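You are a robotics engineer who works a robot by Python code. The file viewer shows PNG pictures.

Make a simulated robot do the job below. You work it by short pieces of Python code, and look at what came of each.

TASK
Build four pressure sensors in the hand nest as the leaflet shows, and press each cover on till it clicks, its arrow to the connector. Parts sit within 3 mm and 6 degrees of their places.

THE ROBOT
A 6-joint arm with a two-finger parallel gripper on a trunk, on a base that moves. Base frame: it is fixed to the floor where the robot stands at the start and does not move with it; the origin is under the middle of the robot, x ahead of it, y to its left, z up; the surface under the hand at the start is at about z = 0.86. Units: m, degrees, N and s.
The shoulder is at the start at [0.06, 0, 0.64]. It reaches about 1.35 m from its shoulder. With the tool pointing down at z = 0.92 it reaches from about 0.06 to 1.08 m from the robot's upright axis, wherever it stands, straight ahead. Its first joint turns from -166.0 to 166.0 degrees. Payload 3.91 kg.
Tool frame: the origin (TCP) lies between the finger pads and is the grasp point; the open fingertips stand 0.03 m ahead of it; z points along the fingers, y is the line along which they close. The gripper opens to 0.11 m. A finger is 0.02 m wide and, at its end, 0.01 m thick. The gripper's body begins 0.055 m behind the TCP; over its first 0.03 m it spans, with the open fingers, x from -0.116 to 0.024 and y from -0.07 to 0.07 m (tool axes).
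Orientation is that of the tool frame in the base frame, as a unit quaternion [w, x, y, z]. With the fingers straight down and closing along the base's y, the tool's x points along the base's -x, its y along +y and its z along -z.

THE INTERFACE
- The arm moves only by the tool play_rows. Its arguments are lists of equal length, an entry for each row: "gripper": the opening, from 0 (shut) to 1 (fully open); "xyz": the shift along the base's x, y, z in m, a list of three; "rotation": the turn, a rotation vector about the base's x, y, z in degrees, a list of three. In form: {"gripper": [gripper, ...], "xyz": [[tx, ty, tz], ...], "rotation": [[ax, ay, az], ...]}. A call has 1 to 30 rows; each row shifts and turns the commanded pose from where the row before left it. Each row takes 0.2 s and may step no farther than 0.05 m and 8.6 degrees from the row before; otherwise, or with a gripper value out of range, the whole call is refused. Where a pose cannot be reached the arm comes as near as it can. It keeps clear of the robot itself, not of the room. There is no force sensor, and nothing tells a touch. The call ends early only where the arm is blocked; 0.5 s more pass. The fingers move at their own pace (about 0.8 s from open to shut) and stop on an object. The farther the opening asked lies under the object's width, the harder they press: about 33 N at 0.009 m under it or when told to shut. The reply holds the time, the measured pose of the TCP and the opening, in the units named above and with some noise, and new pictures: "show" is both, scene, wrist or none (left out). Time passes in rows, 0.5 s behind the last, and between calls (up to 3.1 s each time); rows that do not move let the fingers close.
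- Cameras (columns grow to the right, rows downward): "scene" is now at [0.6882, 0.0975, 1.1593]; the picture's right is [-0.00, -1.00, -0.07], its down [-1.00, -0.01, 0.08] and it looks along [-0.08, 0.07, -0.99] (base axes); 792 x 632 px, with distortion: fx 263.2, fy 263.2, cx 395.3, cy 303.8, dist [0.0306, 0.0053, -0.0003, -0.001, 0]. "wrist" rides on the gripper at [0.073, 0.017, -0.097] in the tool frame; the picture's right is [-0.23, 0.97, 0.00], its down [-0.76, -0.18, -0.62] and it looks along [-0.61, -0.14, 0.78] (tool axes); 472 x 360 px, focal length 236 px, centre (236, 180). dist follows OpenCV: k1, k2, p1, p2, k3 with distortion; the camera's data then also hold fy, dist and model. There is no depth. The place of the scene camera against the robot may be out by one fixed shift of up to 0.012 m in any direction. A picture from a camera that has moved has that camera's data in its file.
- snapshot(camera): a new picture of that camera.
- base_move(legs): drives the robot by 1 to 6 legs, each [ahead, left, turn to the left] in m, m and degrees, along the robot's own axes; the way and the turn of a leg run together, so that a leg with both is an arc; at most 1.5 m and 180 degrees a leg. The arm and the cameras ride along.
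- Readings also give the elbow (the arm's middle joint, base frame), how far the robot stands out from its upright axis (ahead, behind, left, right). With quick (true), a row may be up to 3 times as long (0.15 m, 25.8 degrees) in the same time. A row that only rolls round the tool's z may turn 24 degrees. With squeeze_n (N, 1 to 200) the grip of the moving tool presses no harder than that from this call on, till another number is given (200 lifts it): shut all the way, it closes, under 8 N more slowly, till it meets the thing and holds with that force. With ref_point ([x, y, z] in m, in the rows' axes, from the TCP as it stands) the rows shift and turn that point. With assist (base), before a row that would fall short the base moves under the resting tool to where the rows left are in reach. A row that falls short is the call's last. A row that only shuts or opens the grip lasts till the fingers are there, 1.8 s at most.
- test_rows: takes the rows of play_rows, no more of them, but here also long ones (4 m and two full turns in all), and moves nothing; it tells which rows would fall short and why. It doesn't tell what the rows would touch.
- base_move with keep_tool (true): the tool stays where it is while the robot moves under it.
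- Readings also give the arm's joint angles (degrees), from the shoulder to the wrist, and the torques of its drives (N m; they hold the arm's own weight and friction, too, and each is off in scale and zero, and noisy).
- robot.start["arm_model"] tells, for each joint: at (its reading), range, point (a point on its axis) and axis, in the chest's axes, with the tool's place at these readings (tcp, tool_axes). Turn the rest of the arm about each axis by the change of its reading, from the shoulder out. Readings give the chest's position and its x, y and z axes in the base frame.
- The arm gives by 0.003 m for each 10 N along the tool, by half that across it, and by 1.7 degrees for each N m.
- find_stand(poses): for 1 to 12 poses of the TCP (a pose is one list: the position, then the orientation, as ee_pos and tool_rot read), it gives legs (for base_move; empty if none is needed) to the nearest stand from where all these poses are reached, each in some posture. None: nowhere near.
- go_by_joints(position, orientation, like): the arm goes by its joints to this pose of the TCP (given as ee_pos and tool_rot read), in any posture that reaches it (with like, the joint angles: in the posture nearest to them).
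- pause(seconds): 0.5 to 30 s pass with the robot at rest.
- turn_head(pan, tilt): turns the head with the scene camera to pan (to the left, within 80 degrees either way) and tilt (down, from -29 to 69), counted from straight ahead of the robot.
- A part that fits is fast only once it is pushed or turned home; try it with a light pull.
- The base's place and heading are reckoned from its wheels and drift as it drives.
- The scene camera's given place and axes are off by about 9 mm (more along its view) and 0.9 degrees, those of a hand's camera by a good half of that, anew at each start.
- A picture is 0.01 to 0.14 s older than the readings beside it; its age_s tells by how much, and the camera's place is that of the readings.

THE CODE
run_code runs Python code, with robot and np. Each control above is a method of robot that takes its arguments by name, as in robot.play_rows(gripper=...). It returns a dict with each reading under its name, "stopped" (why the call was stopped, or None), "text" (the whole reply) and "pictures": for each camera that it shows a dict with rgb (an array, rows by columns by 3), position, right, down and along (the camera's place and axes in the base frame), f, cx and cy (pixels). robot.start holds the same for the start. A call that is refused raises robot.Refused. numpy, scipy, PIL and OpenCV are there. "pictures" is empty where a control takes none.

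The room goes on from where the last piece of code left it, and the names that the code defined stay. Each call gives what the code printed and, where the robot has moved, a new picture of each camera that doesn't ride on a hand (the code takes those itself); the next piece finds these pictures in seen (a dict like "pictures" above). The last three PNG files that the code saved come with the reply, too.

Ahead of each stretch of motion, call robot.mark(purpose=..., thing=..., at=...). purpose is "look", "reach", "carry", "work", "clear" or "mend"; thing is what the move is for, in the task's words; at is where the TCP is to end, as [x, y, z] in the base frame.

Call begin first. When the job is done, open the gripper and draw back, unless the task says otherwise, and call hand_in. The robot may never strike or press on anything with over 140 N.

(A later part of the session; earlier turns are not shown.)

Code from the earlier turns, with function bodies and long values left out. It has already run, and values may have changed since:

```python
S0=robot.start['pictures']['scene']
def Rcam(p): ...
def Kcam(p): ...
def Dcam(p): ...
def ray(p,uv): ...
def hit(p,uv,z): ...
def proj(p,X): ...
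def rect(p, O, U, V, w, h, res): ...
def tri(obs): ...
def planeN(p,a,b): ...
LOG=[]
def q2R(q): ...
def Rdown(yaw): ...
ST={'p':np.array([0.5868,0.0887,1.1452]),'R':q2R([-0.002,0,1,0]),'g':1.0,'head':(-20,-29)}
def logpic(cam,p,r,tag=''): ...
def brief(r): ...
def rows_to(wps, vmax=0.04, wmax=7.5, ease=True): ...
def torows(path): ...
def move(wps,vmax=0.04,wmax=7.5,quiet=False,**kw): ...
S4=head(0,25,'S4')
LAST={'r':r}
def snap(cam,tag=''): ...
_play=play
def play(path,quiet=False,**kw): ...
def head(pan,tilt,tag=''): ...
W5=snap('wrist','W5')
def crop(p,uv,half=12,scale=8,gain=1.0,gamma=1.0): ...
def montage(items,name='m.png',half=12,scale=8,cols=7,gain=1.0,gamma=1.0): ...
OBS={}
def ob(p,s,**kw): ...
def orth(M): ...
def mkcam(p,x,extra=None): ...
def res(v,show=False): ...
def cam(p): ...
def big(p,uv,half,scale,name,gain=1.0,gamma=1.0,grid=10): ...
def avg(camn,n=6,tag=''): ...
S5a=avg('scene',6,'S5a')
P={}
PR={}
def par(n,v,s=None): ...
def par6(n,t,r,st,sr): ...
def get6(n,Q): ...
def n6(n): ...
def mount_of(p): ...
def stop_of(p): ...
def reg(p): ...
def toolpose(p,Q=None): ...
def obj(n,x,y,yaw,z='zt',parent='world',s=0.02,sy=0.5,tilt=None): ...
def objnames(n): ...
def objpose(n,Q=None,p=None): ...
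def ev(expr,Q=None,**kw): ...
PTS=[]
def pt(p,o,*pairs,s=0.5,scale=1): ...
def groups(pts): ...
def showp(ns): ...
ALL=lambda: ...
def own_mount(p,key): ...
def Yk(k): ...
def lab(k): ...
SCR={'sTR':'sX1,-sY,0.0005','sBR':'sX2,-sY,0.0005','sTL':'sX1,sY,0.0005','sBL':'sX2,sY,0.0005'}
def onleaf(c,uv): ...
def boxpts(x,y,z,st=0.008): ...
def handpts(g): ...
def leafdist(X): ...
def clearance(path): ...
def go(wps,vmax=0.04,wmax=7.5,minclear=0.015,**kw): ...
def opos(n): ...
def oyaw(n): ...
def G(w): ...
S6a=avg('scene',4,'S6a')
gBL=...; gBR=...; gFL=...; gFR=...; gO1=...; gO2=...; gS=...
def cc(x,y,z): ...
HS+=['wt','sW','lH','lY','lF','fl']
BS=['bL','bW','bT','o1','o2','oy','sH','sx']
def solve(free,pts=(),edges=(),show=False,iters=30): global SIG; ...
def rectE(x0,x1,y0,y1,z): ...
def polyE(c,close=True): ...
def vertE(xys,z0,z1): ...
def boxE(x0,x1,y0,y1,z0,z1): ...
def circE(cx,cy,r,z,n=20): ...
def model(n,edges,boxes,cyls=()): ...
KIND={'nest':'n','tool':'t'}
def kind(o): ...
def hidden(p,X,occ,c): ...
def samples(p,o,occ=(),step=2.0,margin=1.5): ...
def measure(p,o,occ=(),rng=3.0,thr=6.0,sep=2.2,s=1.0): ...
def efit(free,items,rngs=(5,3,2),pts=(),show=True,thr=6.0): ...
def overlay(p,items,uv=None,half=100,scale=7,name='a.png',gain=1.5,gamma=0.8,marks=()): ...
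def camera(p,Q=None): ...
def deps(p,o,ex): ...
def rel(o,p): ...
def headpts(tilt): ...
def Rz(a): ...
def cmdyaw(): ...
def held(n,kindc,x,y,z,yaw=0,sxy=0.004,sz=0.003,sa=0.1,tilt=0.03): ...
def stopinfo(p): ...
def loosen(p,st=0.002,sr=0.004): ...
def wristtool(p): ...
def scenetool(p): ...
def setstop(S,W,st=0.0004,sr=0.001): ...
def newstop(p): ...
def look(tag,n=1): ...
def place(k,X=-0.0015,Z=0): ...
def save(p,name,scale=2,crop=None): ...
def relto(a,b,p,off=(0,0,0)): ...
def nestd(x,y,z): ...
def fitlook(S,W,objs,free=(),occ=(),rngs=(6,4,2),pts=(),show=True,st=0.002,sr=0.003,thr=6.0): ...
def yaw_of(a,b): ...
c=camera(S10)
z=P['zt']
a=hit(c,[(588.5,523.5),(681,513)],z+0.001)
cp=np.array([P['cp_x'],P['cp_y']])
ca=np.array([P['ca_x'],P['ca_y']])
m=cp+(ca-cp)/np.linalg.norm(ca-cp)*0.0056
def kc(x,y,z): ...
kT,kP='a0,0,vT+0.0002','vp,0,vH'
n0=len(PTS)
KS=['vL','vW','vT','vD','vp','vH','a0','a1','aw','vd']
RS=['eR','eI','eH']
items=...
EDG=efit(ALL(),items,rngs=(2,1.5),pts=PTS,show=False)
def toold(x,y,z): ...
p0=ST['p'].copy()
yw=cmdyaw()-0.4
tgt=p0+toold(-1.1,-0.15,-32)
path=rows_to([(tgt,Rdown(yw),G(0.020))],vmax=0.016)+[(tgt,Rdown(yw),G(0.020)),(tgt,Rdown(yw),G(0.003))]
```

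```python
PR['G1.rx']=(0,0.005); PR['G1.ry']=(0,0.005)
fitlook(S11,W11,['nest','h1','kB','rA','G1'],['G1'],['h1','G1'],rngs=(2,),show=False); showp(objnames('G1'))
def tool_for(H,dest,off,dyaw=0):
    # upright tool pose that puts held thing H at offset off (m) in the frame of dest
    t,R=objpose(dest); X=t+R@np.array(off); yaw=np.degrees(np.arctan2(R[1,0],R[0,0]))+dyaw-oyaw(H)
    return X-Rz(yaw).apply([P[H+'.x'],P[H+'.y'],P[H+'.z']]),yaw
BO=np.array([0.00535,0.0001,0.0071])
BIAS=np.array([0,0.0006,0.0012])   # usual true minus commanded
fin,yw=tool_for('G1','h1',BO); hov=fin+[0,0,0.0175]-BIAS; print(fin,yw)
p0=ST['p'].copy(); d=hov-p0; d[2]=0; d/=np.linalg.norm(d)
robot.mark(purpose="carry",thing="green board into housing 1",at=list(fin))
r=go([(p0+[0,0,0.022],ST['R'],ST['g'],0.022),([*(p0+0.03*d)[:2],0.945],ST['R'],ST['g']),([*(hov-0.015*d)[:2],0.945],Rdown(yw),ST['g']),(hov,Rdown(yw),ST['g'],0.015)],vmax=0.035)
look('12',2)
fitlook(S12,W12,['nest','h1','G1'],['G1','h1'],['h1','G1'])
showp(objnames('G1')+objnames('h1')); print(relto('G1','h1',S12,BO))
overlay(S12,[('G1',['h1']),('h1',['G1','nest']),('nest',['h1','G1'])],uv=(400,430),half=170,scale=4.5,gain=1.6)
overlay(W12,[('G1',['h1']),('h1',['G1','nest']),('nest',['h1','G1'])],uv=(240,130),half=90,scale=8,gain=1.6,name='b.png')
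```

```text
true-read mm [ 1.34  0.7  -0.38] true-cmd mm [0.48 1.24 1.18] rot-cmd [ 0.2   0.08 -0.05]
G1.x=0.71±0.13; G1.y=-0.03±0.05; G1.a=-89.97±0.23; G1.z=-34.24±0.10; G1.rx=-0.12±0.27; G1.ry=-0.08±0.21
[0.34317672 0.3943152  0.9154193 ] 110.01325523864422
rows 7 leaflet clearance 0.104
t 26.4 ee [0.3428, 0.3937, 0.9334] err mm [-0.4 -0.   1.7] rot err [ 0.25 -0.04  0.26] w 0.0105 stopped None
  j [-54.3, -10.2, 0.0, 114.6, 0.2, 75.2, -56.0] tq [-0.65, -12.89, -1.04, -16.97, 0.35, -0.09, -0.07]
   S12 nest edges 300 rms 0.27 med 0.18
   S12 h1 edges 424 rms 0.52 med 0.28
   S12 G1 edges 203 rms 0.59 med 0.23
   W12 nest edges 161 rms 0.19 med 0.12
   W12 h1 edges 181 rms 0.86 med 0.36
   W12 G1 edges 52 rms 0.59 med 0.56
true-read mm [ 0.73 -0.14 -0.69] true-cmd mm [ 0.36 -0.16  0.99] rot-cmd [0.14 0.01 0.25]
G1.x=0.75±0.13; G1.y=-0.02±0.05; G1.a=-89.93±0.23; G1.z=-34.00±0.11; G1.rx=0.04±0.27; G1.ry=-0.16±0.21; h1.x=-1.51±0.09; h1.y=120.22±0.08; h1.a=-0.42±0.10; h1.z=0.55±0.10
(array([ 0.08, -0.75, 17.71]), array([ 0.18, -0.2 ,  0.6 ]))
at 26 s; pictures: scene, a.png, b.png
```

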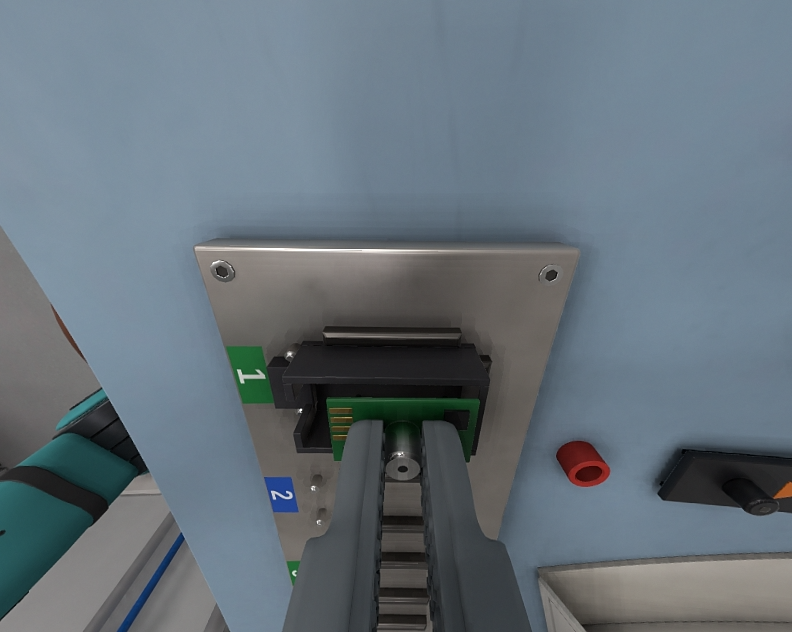

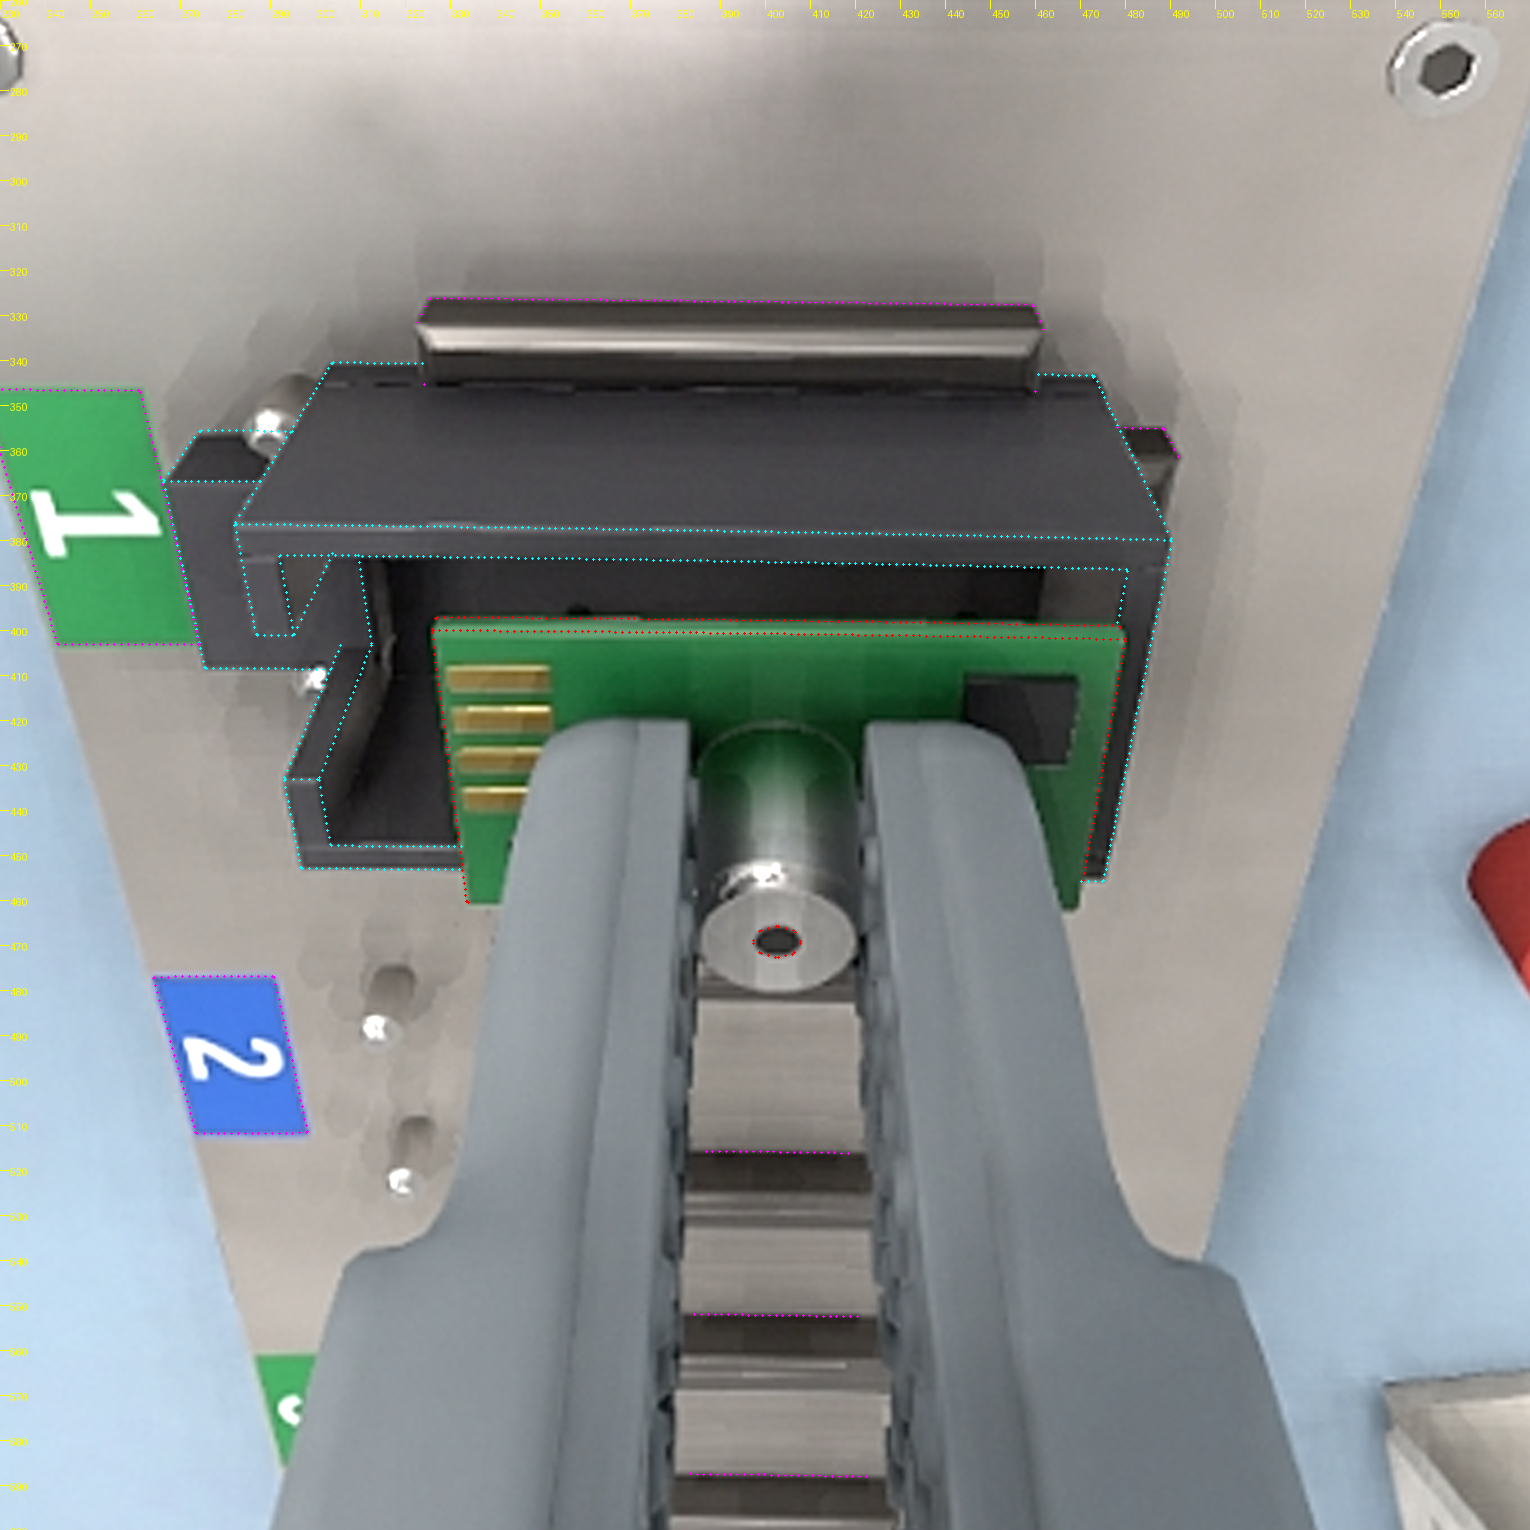

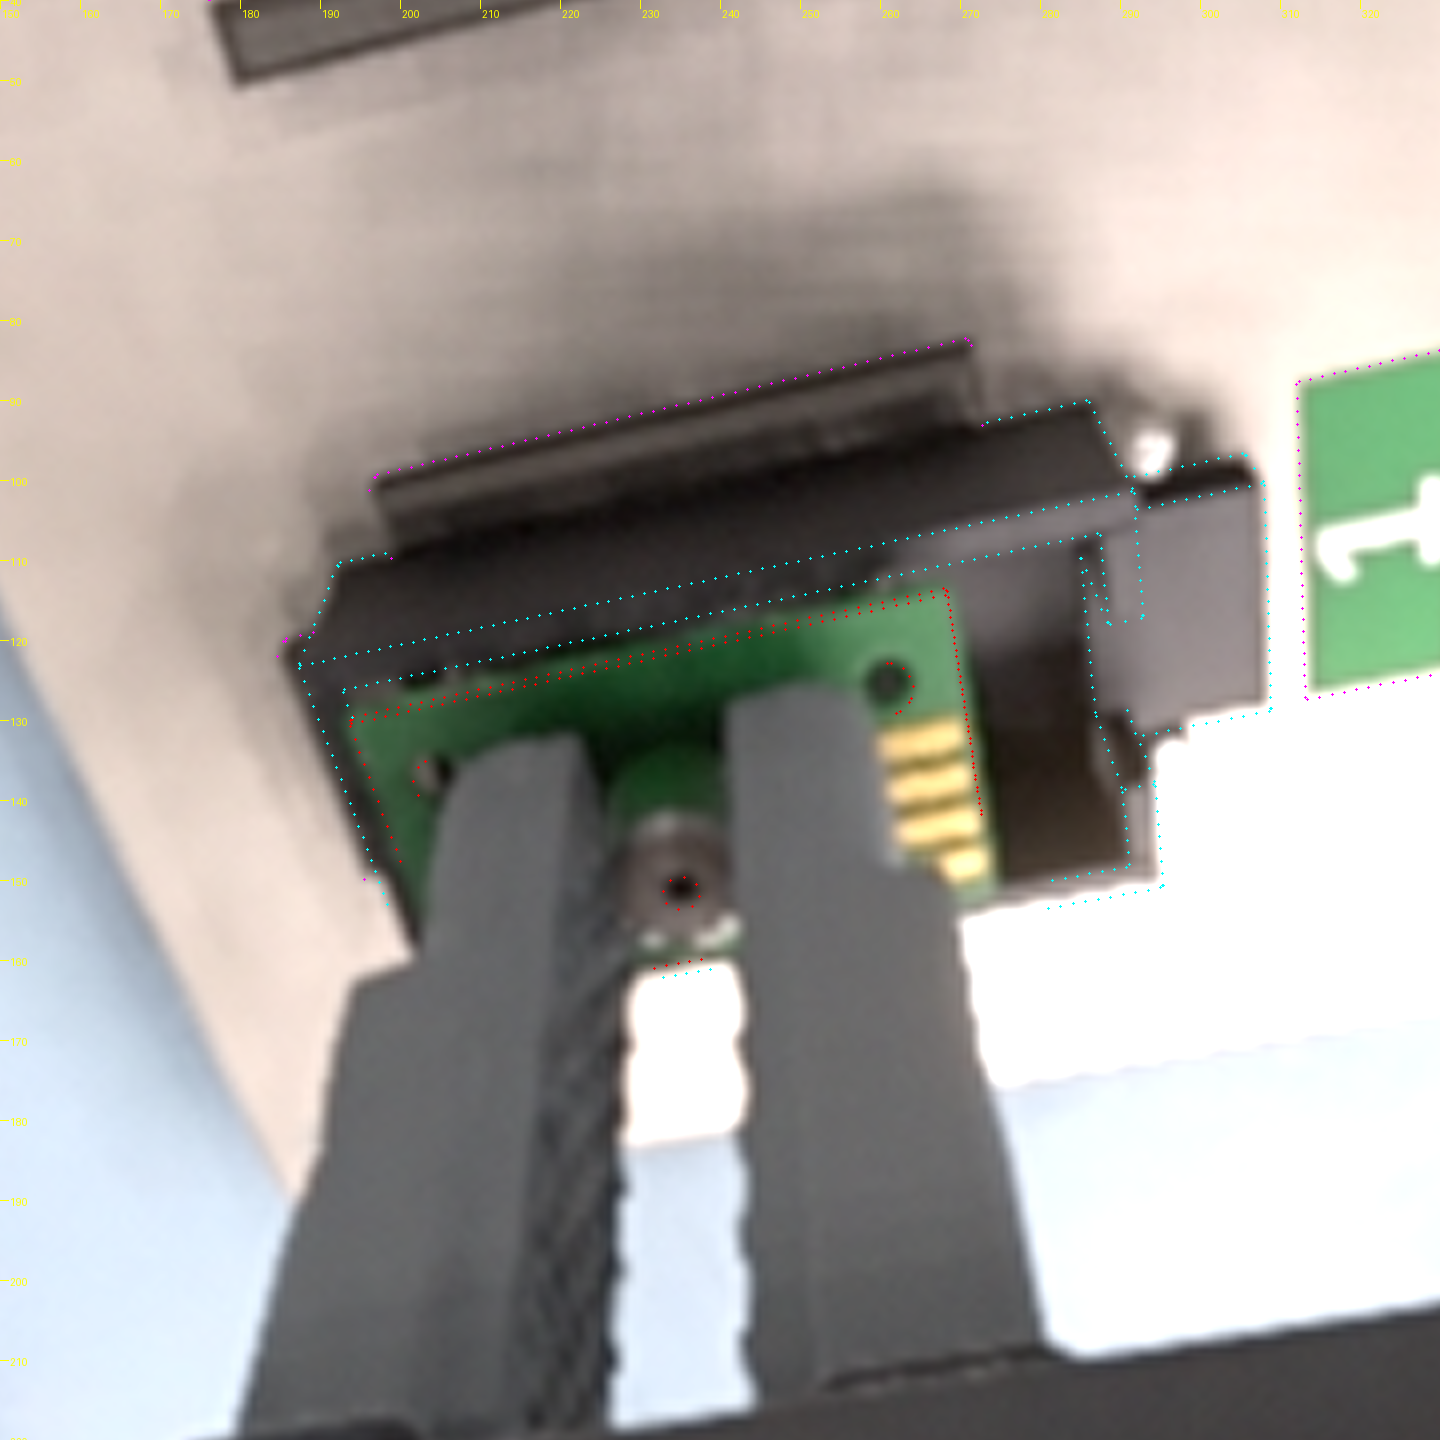

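```python
p0=ST['p'].copy(); yw=cmdyaw()-0.5
r=play([(p0+nestd(-0.1,0.7,-2),Rdown(yw),ST['g']),(p0+nestd(-0.1,0.7,-7),Rdown(yw),ST['g']),(p0+nestd(-0.1,0.7,-11.3),Rdown(yw),ST['g'])])
look('13',2)
fitlook(S13,W13,['nest','h1','G1'],['G1','h1'],['h1','G1'],rngs=(4,2))
showp(objnames('G1')+objnames('h1')); print(relto('G1','h1',S13,BO))
overlay(S13,[('G1',['h1']),('h1',['G1','nest']),('nest',['h1','G1'])],uv=(400,430),half=150,scale=5,gain=1.6)
```

```text
t 27.4 ee [0.3429, 0.3953, 0.9217] err mm [0.1 1.  1.3] rot err [ 0.36  0.31 -0.14] w 0.0105 stopped None
  j [-54.4, -9.8, 0.0, 115.5, 0.2, 74.1, -55.0] tq [-0.71, -14.58, -1.1, -17.23, 0.38, -0.19, -0.06]
   S13 nest edges 279 rms 0.28 med 0.18
   S13 h1 edges 588 rms 0.75 med 0.42
   S13 G1 edges 51 rms 0.17 med 0.12
   W13 nest edges 170 rms 0.23 med 0.13
   W13 h1 edges 209 rms 0.59 med 0.28
   W13 G1 edges 49 rms 0.49 med 0.32
true-read mm [ 0.38  0.17 -0.4 ] true-cmd mm [0.44 1.13 0.88] rot-cmd [-0.01  0.12 -0.2 ]
G1.x=0.57±0.23; G1.y=0.03±0.06; G1.a=-89.77±0.49; G1.z=-34.13±0.12; G1.rx=-0.03±0.27; G1.ry=-0.01±0.23; h1.x=-1.47±0.08; h1.y=120.49±0.07; h1.a=-0.63±0.09; h1.z=0.51±0.08
(array([0.32, 0.65, 6.22]), array([-0.  ,  0.11,  0.01]))
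at 27 s; pictures: scene, a.png
```

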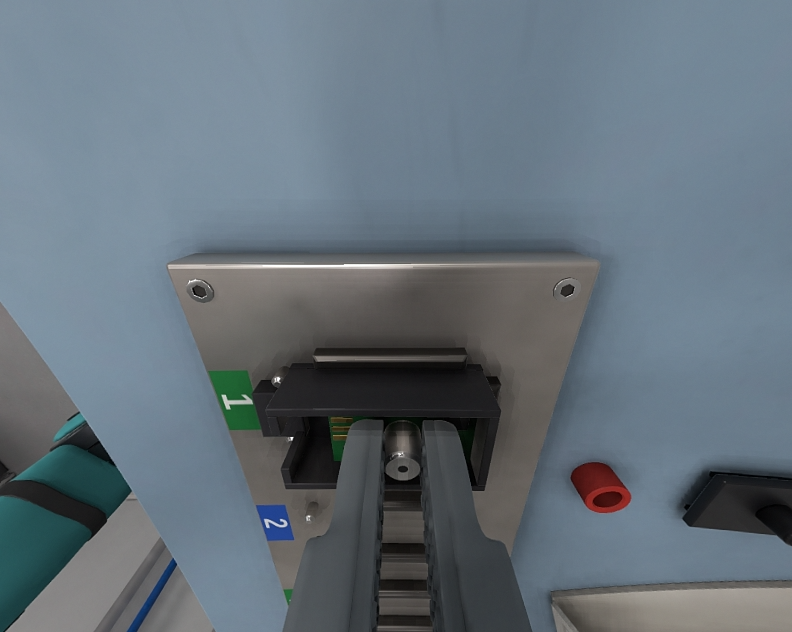

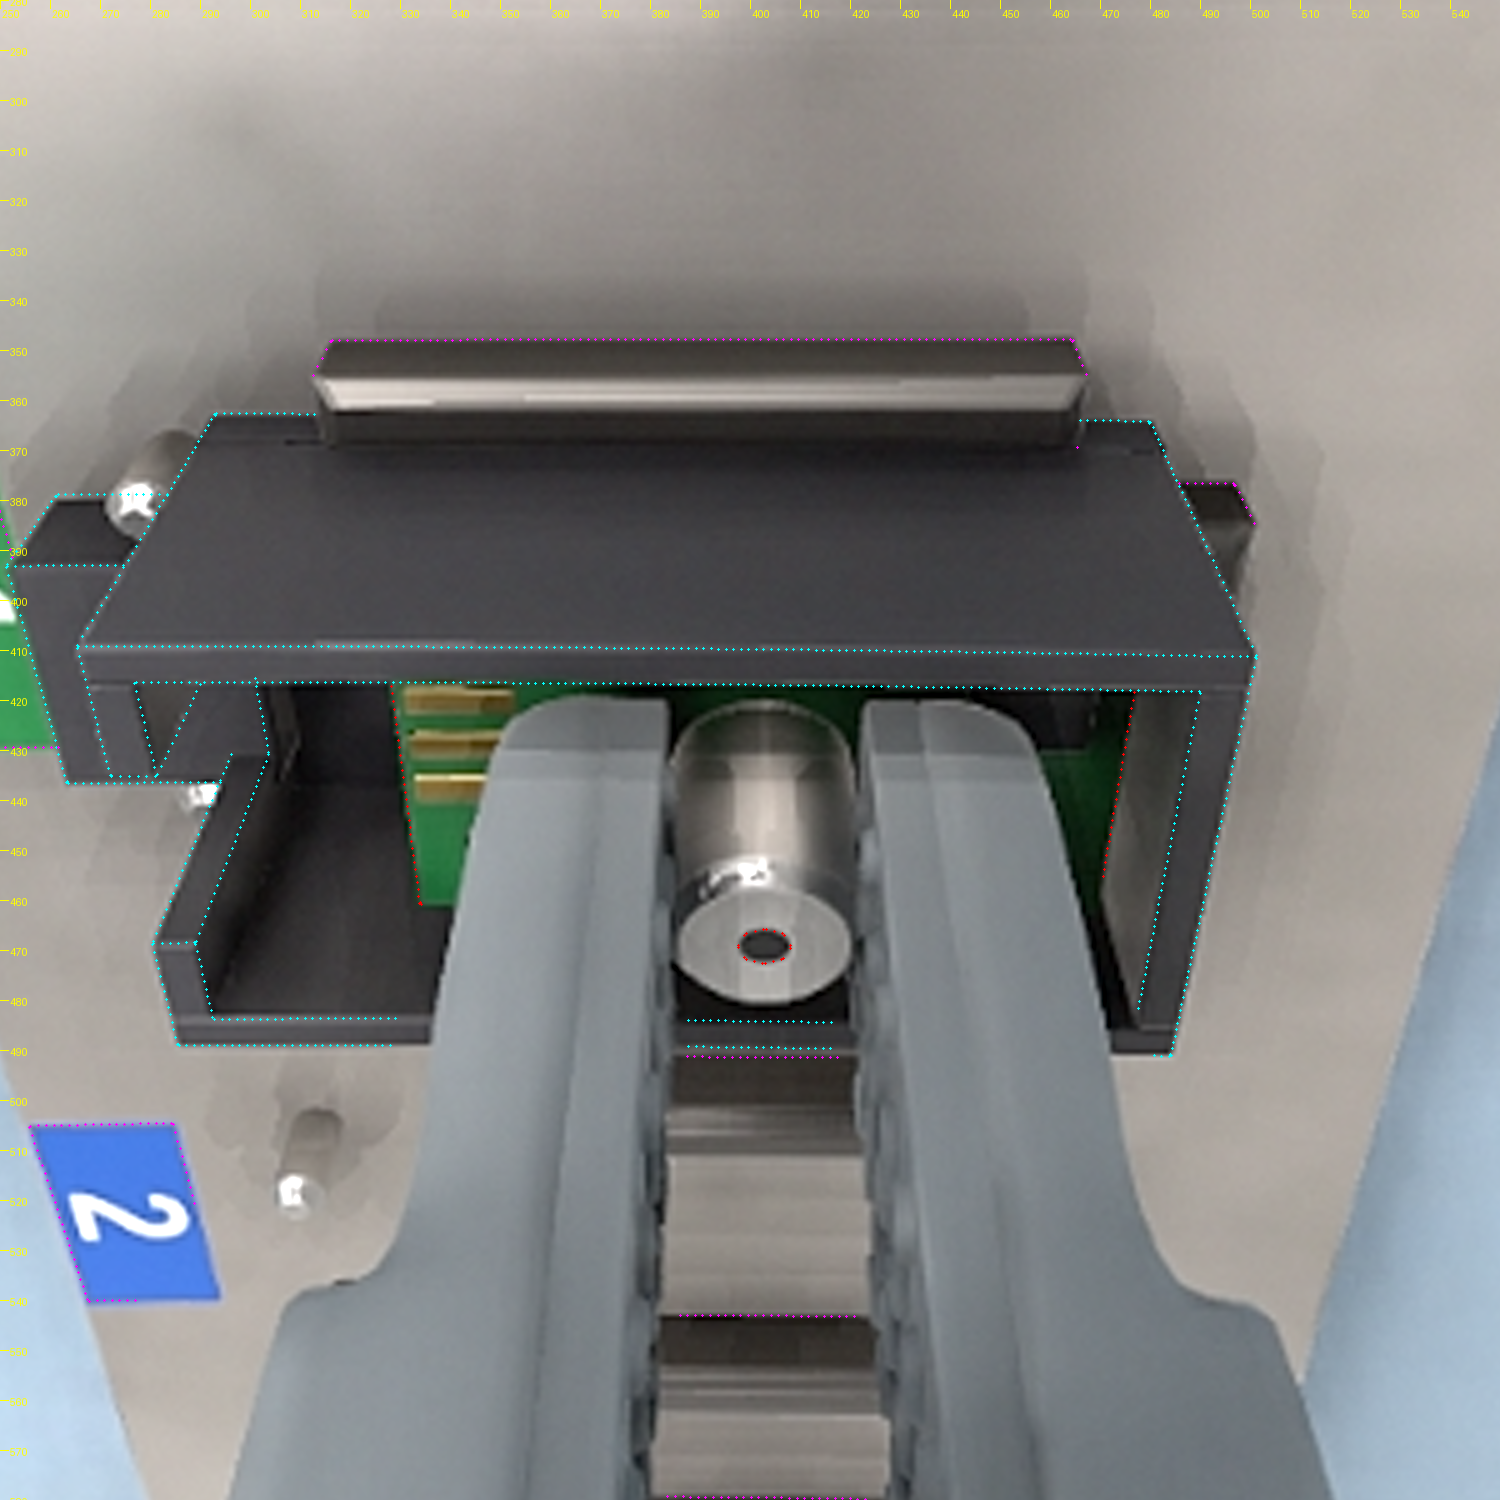

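```python
p0=ST['p'].copy(); R0=ST['R']
r=play([(p0+nestd(-0.25,-0.45,-1.5),R0,ST['g']),(p0+nestd(-0.25,-0.45,-4.2),R0,ST['g']),(p0+nestd(-0.25,-0.45,-7),R0,ST['g'])])
look('14',2)
fitlook(S14,W14,['nest','h1','G1'],['G1','h1'],['h1','G1'],rngs=(4,2))
showp(objnames('G1')+objnames('h1')); print(relto('G1','h1',S14,BO))
overlay(W14,[('G1',['h1']),('h1',['G1','nest']),('nest',['h1','G1'])],uv=(240,130),half=90,scale=8,gain=1.6,name='b.png')
```

```text
t 28.2 ee [0.342, 0.3951, 0.916] err mm [-0.8  1.3  2.6] rot err [ 0.23  0.12 -0.14] w 0.0105 stopped None
  j [-54.5, -9.7, 0.0, 116.1, 0.2, 73.5, -54.9] tq [-1.32, -12.14, -1.02, -15.21, 0.38, -0.05, 0.0]
   S14 nest edges 254 rms 0.32 med 0.16
   S14 h1 edges 629 rms 0.58 med 0.39
   S14 G1 edges 34 rms 0.47 med 0.14
   W14 nest edges 177 rms 0.23 med 0.15
   W14 h1 edges 216 rms 0.66 med 0.35
   W14 G1 edges 42 rms 0.67 med 0.37
true-read mm [ 0.78 -0.   -0.64] true-cmd mm [0.01 1.27 1.94] rot-cmd [-0.03  0.08 -0.17]
G1.x=0.56±0.26; G1.y=0.01±0.09; G1.a=-89.45±0.90; G1.z=-34.13±0.16; G1.rx=-0.07±0.28; G1.ry=0.00±0.26; h1.x=-1.70±0.07; h1.y=120.65±0.06; h1.a=-0.13±0.09; h1.z=0.44±0.07
(array([-0.02,  0.23,  0.35]), array([-0.07,  0.09, -0.13]))
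at 28 s; pictures: scene, b.png
```

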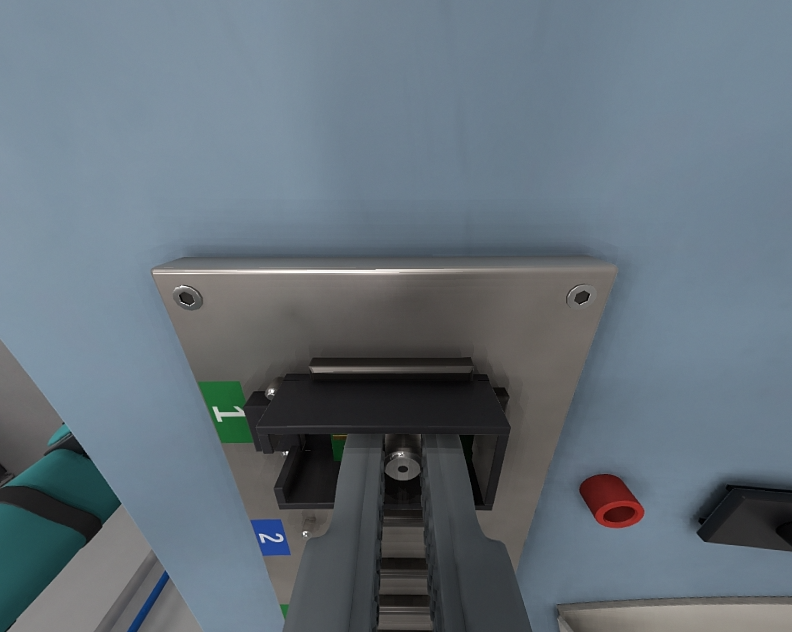

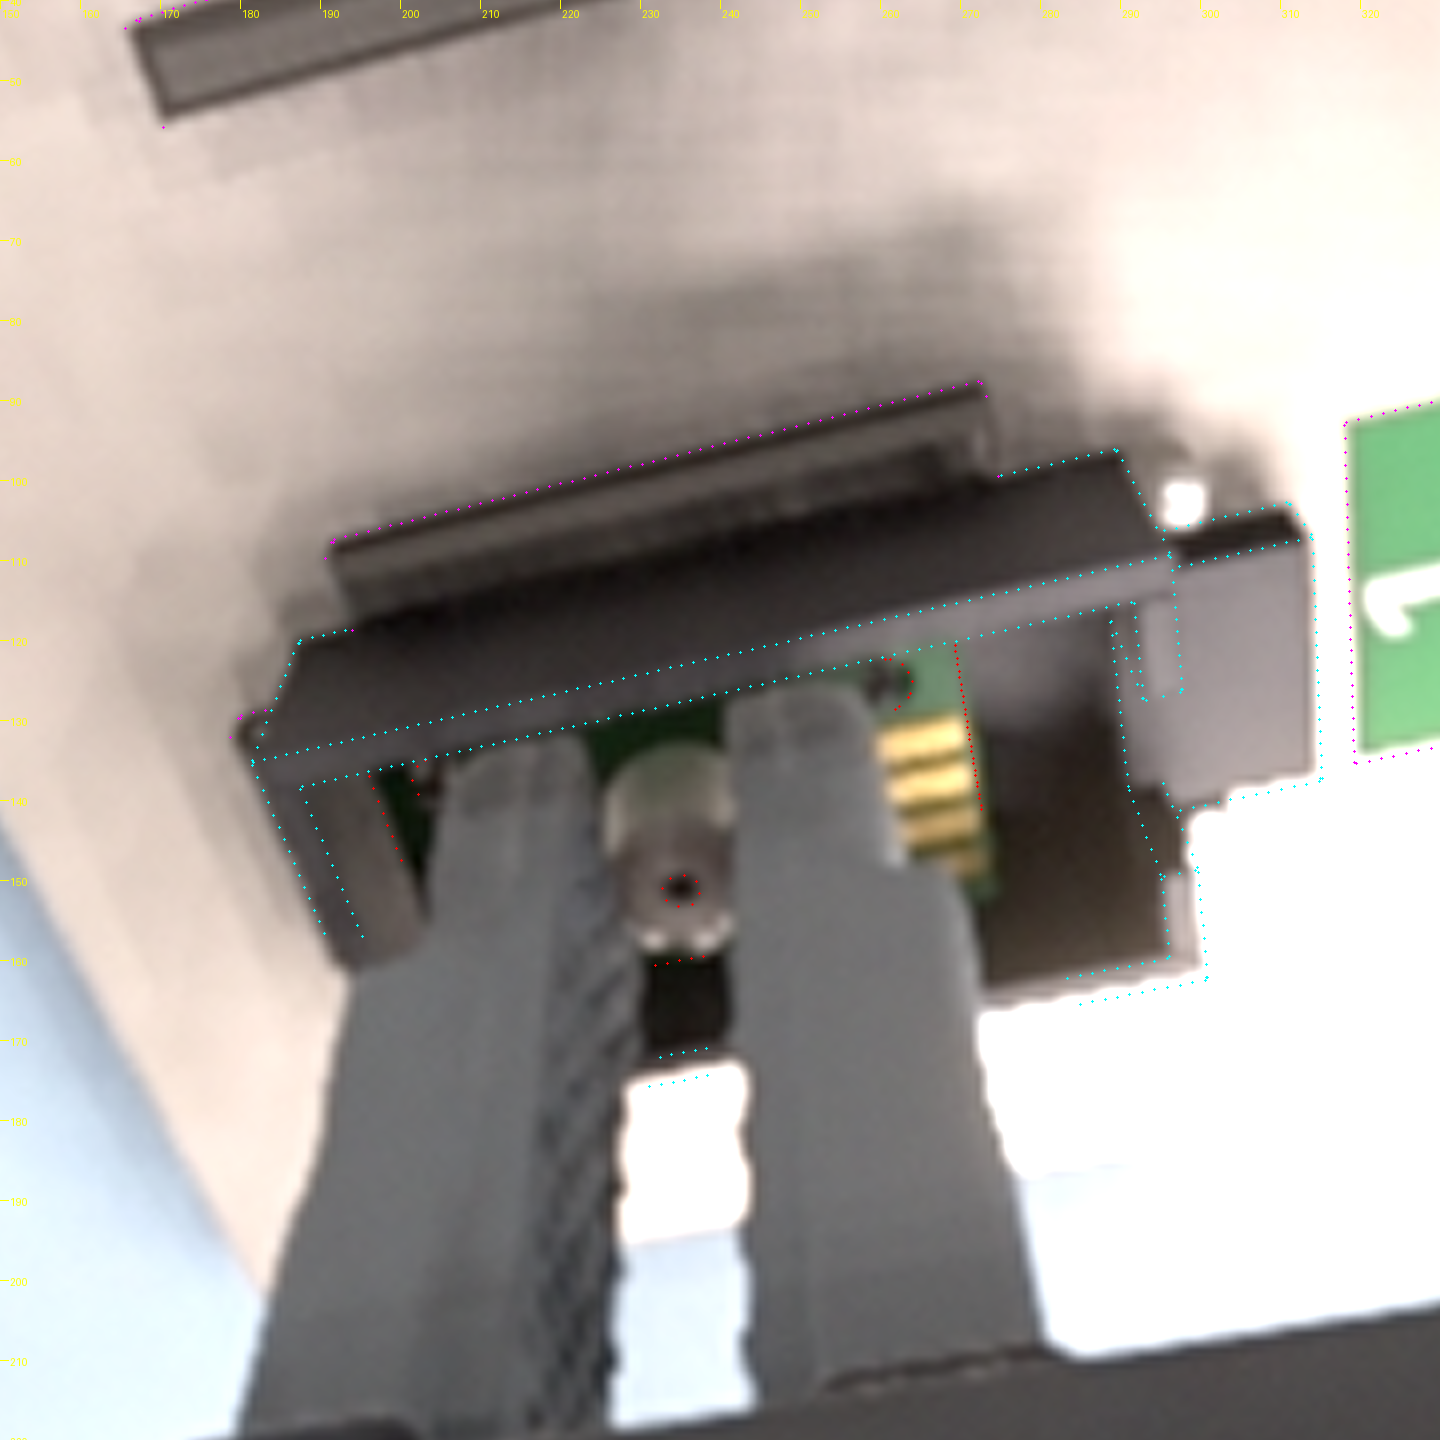

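```python
HIST=[]
_play0=_play
def play(path,quiet=False,**kw):
    HIST.extend([(a.copy(),b,c) for a,b,c in path]); r=_play0(path,quiet,**kw); LAST['r']=r; return r
_look=look
def look(tag,n=1):
    S,W=_look(tag,n); S['hist']=len(HIST); return S,W
KIND['g1']='g'; obj('g1',BO[0],BO[1],0,z=(0.0074,0.001),parent='h1',s=0.001,sy=0.02)
p0=ST['p'].copy(); R0=ST['R']
robot.mark(purpose="clear",thing="green board in housing 1",at=list(p0+[0,0,0.03]))
r=play([(p0,R0,G(0.015)),(p0+[0,0,0.004],R0,G(0.015)),(p0+[0,0,0.016],R0,G(0.015))])
t,R=objpose('cA'); c=t+R@np.array([-0.0134,0,0]); yw=oyaw('cA')
hov=np.array([c[0],c[1],P['zt']+0.03+0.026])-BIAS
robot.mark(purpose="reach",thing="connector",at=[c[0],c[1],P['zt']+0.033])
p0=ST['p'].copy(); d=hov-p0; d[2]=0; d/=np.linalg.norm(d)
r=go([([*(p0+0.01*d)[:2],0.952],Rdown(106),G(0.017)),([*(hov-0.06*d)[:2],0.952],Rdown(yw+12),G(0.034)),(hov+[0,0,0.014],Rdown(yw),G(0.034)),(hov,Rdown(yw),G(0.034),0.014)],wmax=8.4)
look('15',2)
fitlook(S15,W15,['nest','gA','cA','hB'],['cA'],[])
showp(objnames('cA')); print(rel('cA',S15))
overlay(S15,['cA'],half=70,scale=9,gain=1.3)
save(W15,'w.png',2)
```

```text
t 29.5 ee [0.3418, 0.3945, 0.9319] err mm [-1.   0.7  2.5] rot err [ 0.2   0.28 -0.14] w 0.0146 stopped None
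  j [-54.3, -10.1, 0.0, 114.8, 0.2, 75.2, -55.1] tq [-0.8, -13.59, -0.75, -17.41, 0.24, -0.08, -0.08]
rows 14 leaflet clearance 0.077
t 33.5 ee [0.3792, 0.0042, 0.9166] err mm [ 0.1 -0.7  1.9] rot err [ 0.26 -0.19 -0.24] w 0.0338 stopped None
  j [-0.7, -27.0, 0.0, 128.9, 0.3, 77.8, -17.6] tq [-1.21, 5.27, -0.69, -17.7, 0.11, -0.21, -0.1]
   S15 nest edges 3 rms 0.84 med 0.88
   S15 gA edges 241 rms 0.26 med 0.17
   S15 cA edges 164 rms 0.21 med 0.13
   S15 hB edges 38 rms 0.31 med 0.23
   W15 nest edges 56 rms 0.64 med 0.66
   W15 cA edges 67 rms 0.50 med 0.27
   W15 hB edges 93 rms 0.65 med 0.50
true-read mm [ 0.36  0.44 -0.89] true-cmd mm [ 0.51 -0.22  1.05] rot-cmd [ 0.31 -0.25 -0.25]
cA.x=392.21±0.07; cA.y=9.87±0.10; cA.a=18.04±0.28
(array([ 13.33,   0.81, -55.93]), array([-0.22,  0.33, -0.14]))
at 33 s; pictures: scene, a.png, w.png
```

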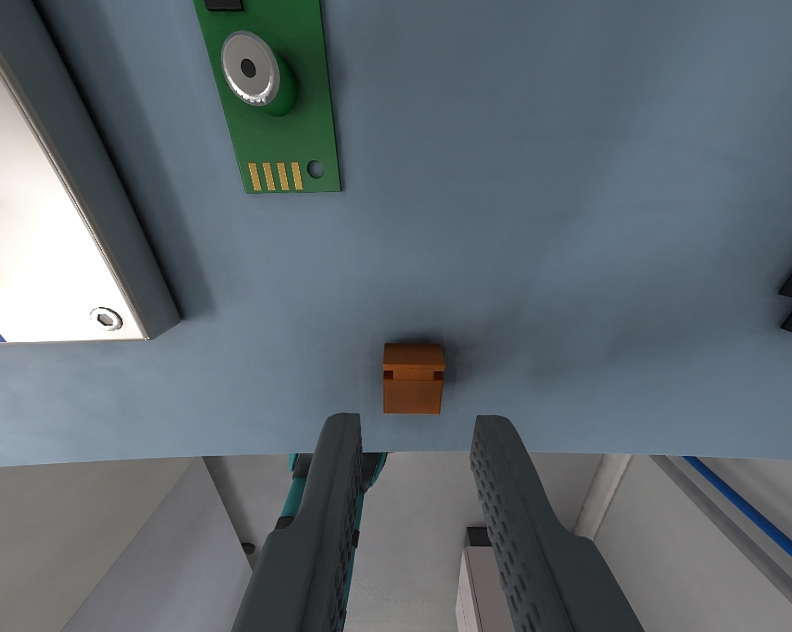

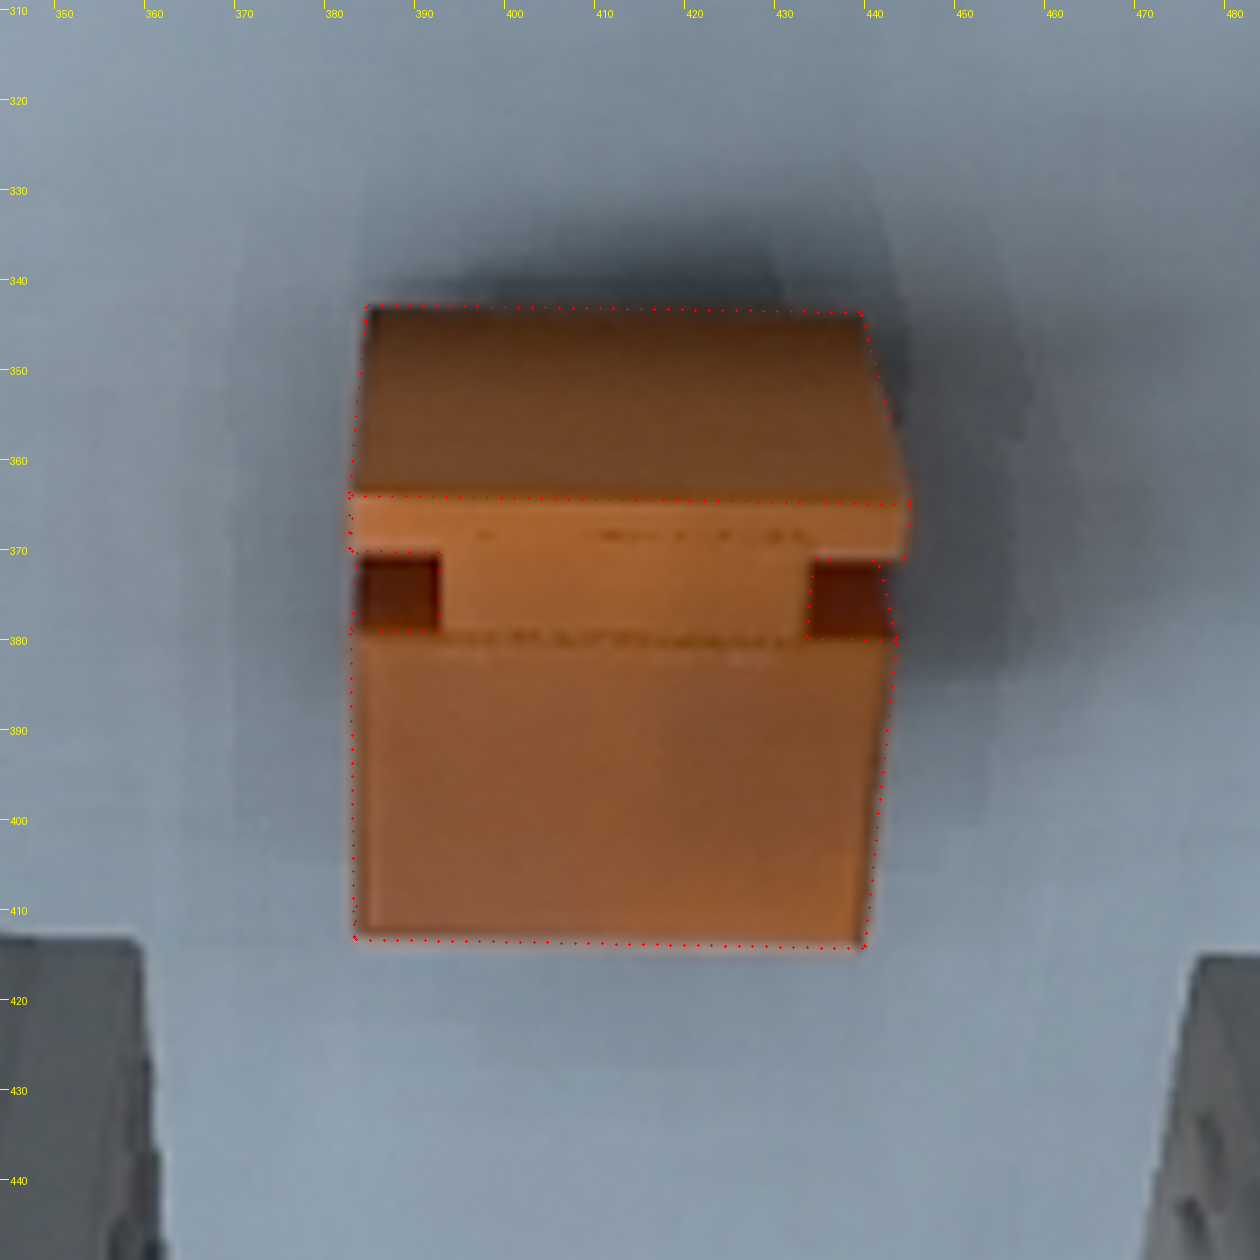

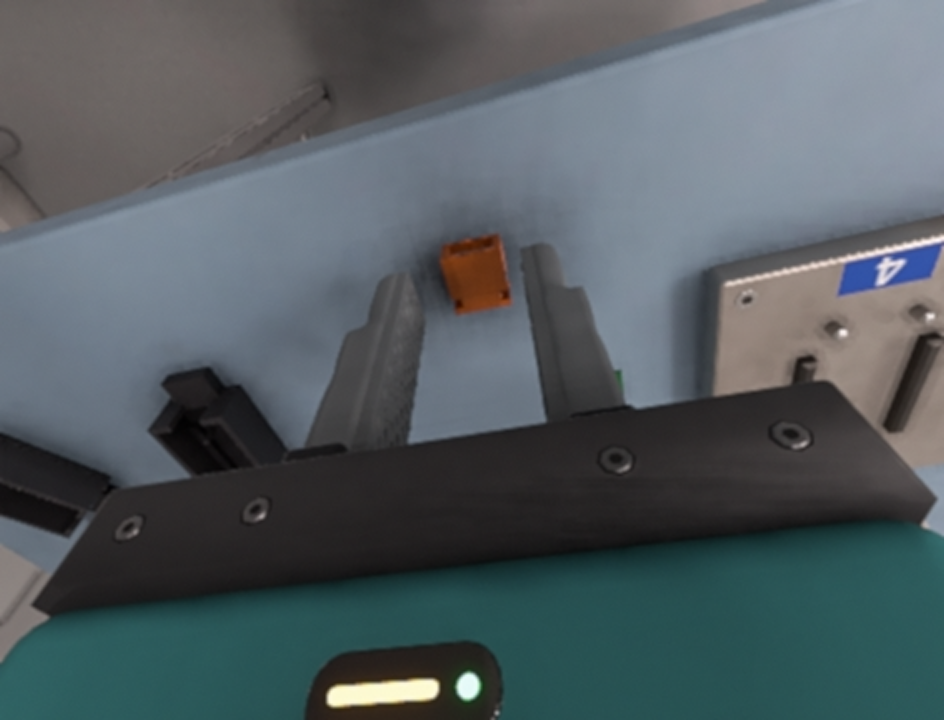

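```python
def grasp(d,dyaw,wopen,wshut,vmax=0.013):
    tgt=ST['p']+toold(*d); R=Rdown(cmdyaw()+dyaw)
    path=rows_to([(tgt,R,G(wopen))],vmax=vmax)+[(tgt,R,G(wopen)),(tgt,R,G(wshut))]
    assert clearance(path)>0.012
    return play(path)
r=grasp((0,0.8,-23),-0.1,0.030,0.012)
look('16',2)
held('C1','c',0.0134,0,-0.033,tilt=0.01)
fitlook(S16,W16,['nest','gA','C1','hB'],['C1'],['C1'])
showp(objnames('C1'))
overlay(S16,['C1'],half=70,scale=9,gain=1.3)
overlay(W16,['C1'],half=50,scale=10,gain=1.3,name='b.png')
```

```text
t 35.0 ee [0.3781, 0.0062, 0.8934] err mm [-0.7  0.6  1.7] rot err [ 0.28 -0.3  -0.03] w 0.02 stopped None
  j [-1.0, -26.7, 0.0, 131.0, 0.3, 75.4, -17.3] tq [-0.63, 4.06, -0.55, -17.73, 0.24, -0.17, 0.03]
   S16 gA edges 315 rms 0.30 med 0.10
   S16 C1 edges 154 rms 0.44 med 0.15
   W16 nest edges 19 rms 0.52 med 0.61
   W16 C1 edges 45 rms 0.72 med 0.40
   W16 hB edges 52 rms 0.56 med 0.43
true-read mm [ 1.15 -0.18 -0.56] true-cmd mm [0.45 0.41 1.18] rot-cmd [ 0.42 -0.27 -0.16]
C1.x=13.39±0.13; C1.y=0.01±0.09; C1.a=-0.05±0.57; C1.z=-32.74±0.10; C1.rx=-0.01±0.41; C1.ry=-0.35±0.18
at 35 s; pictures: scene, a.png, b.png
```

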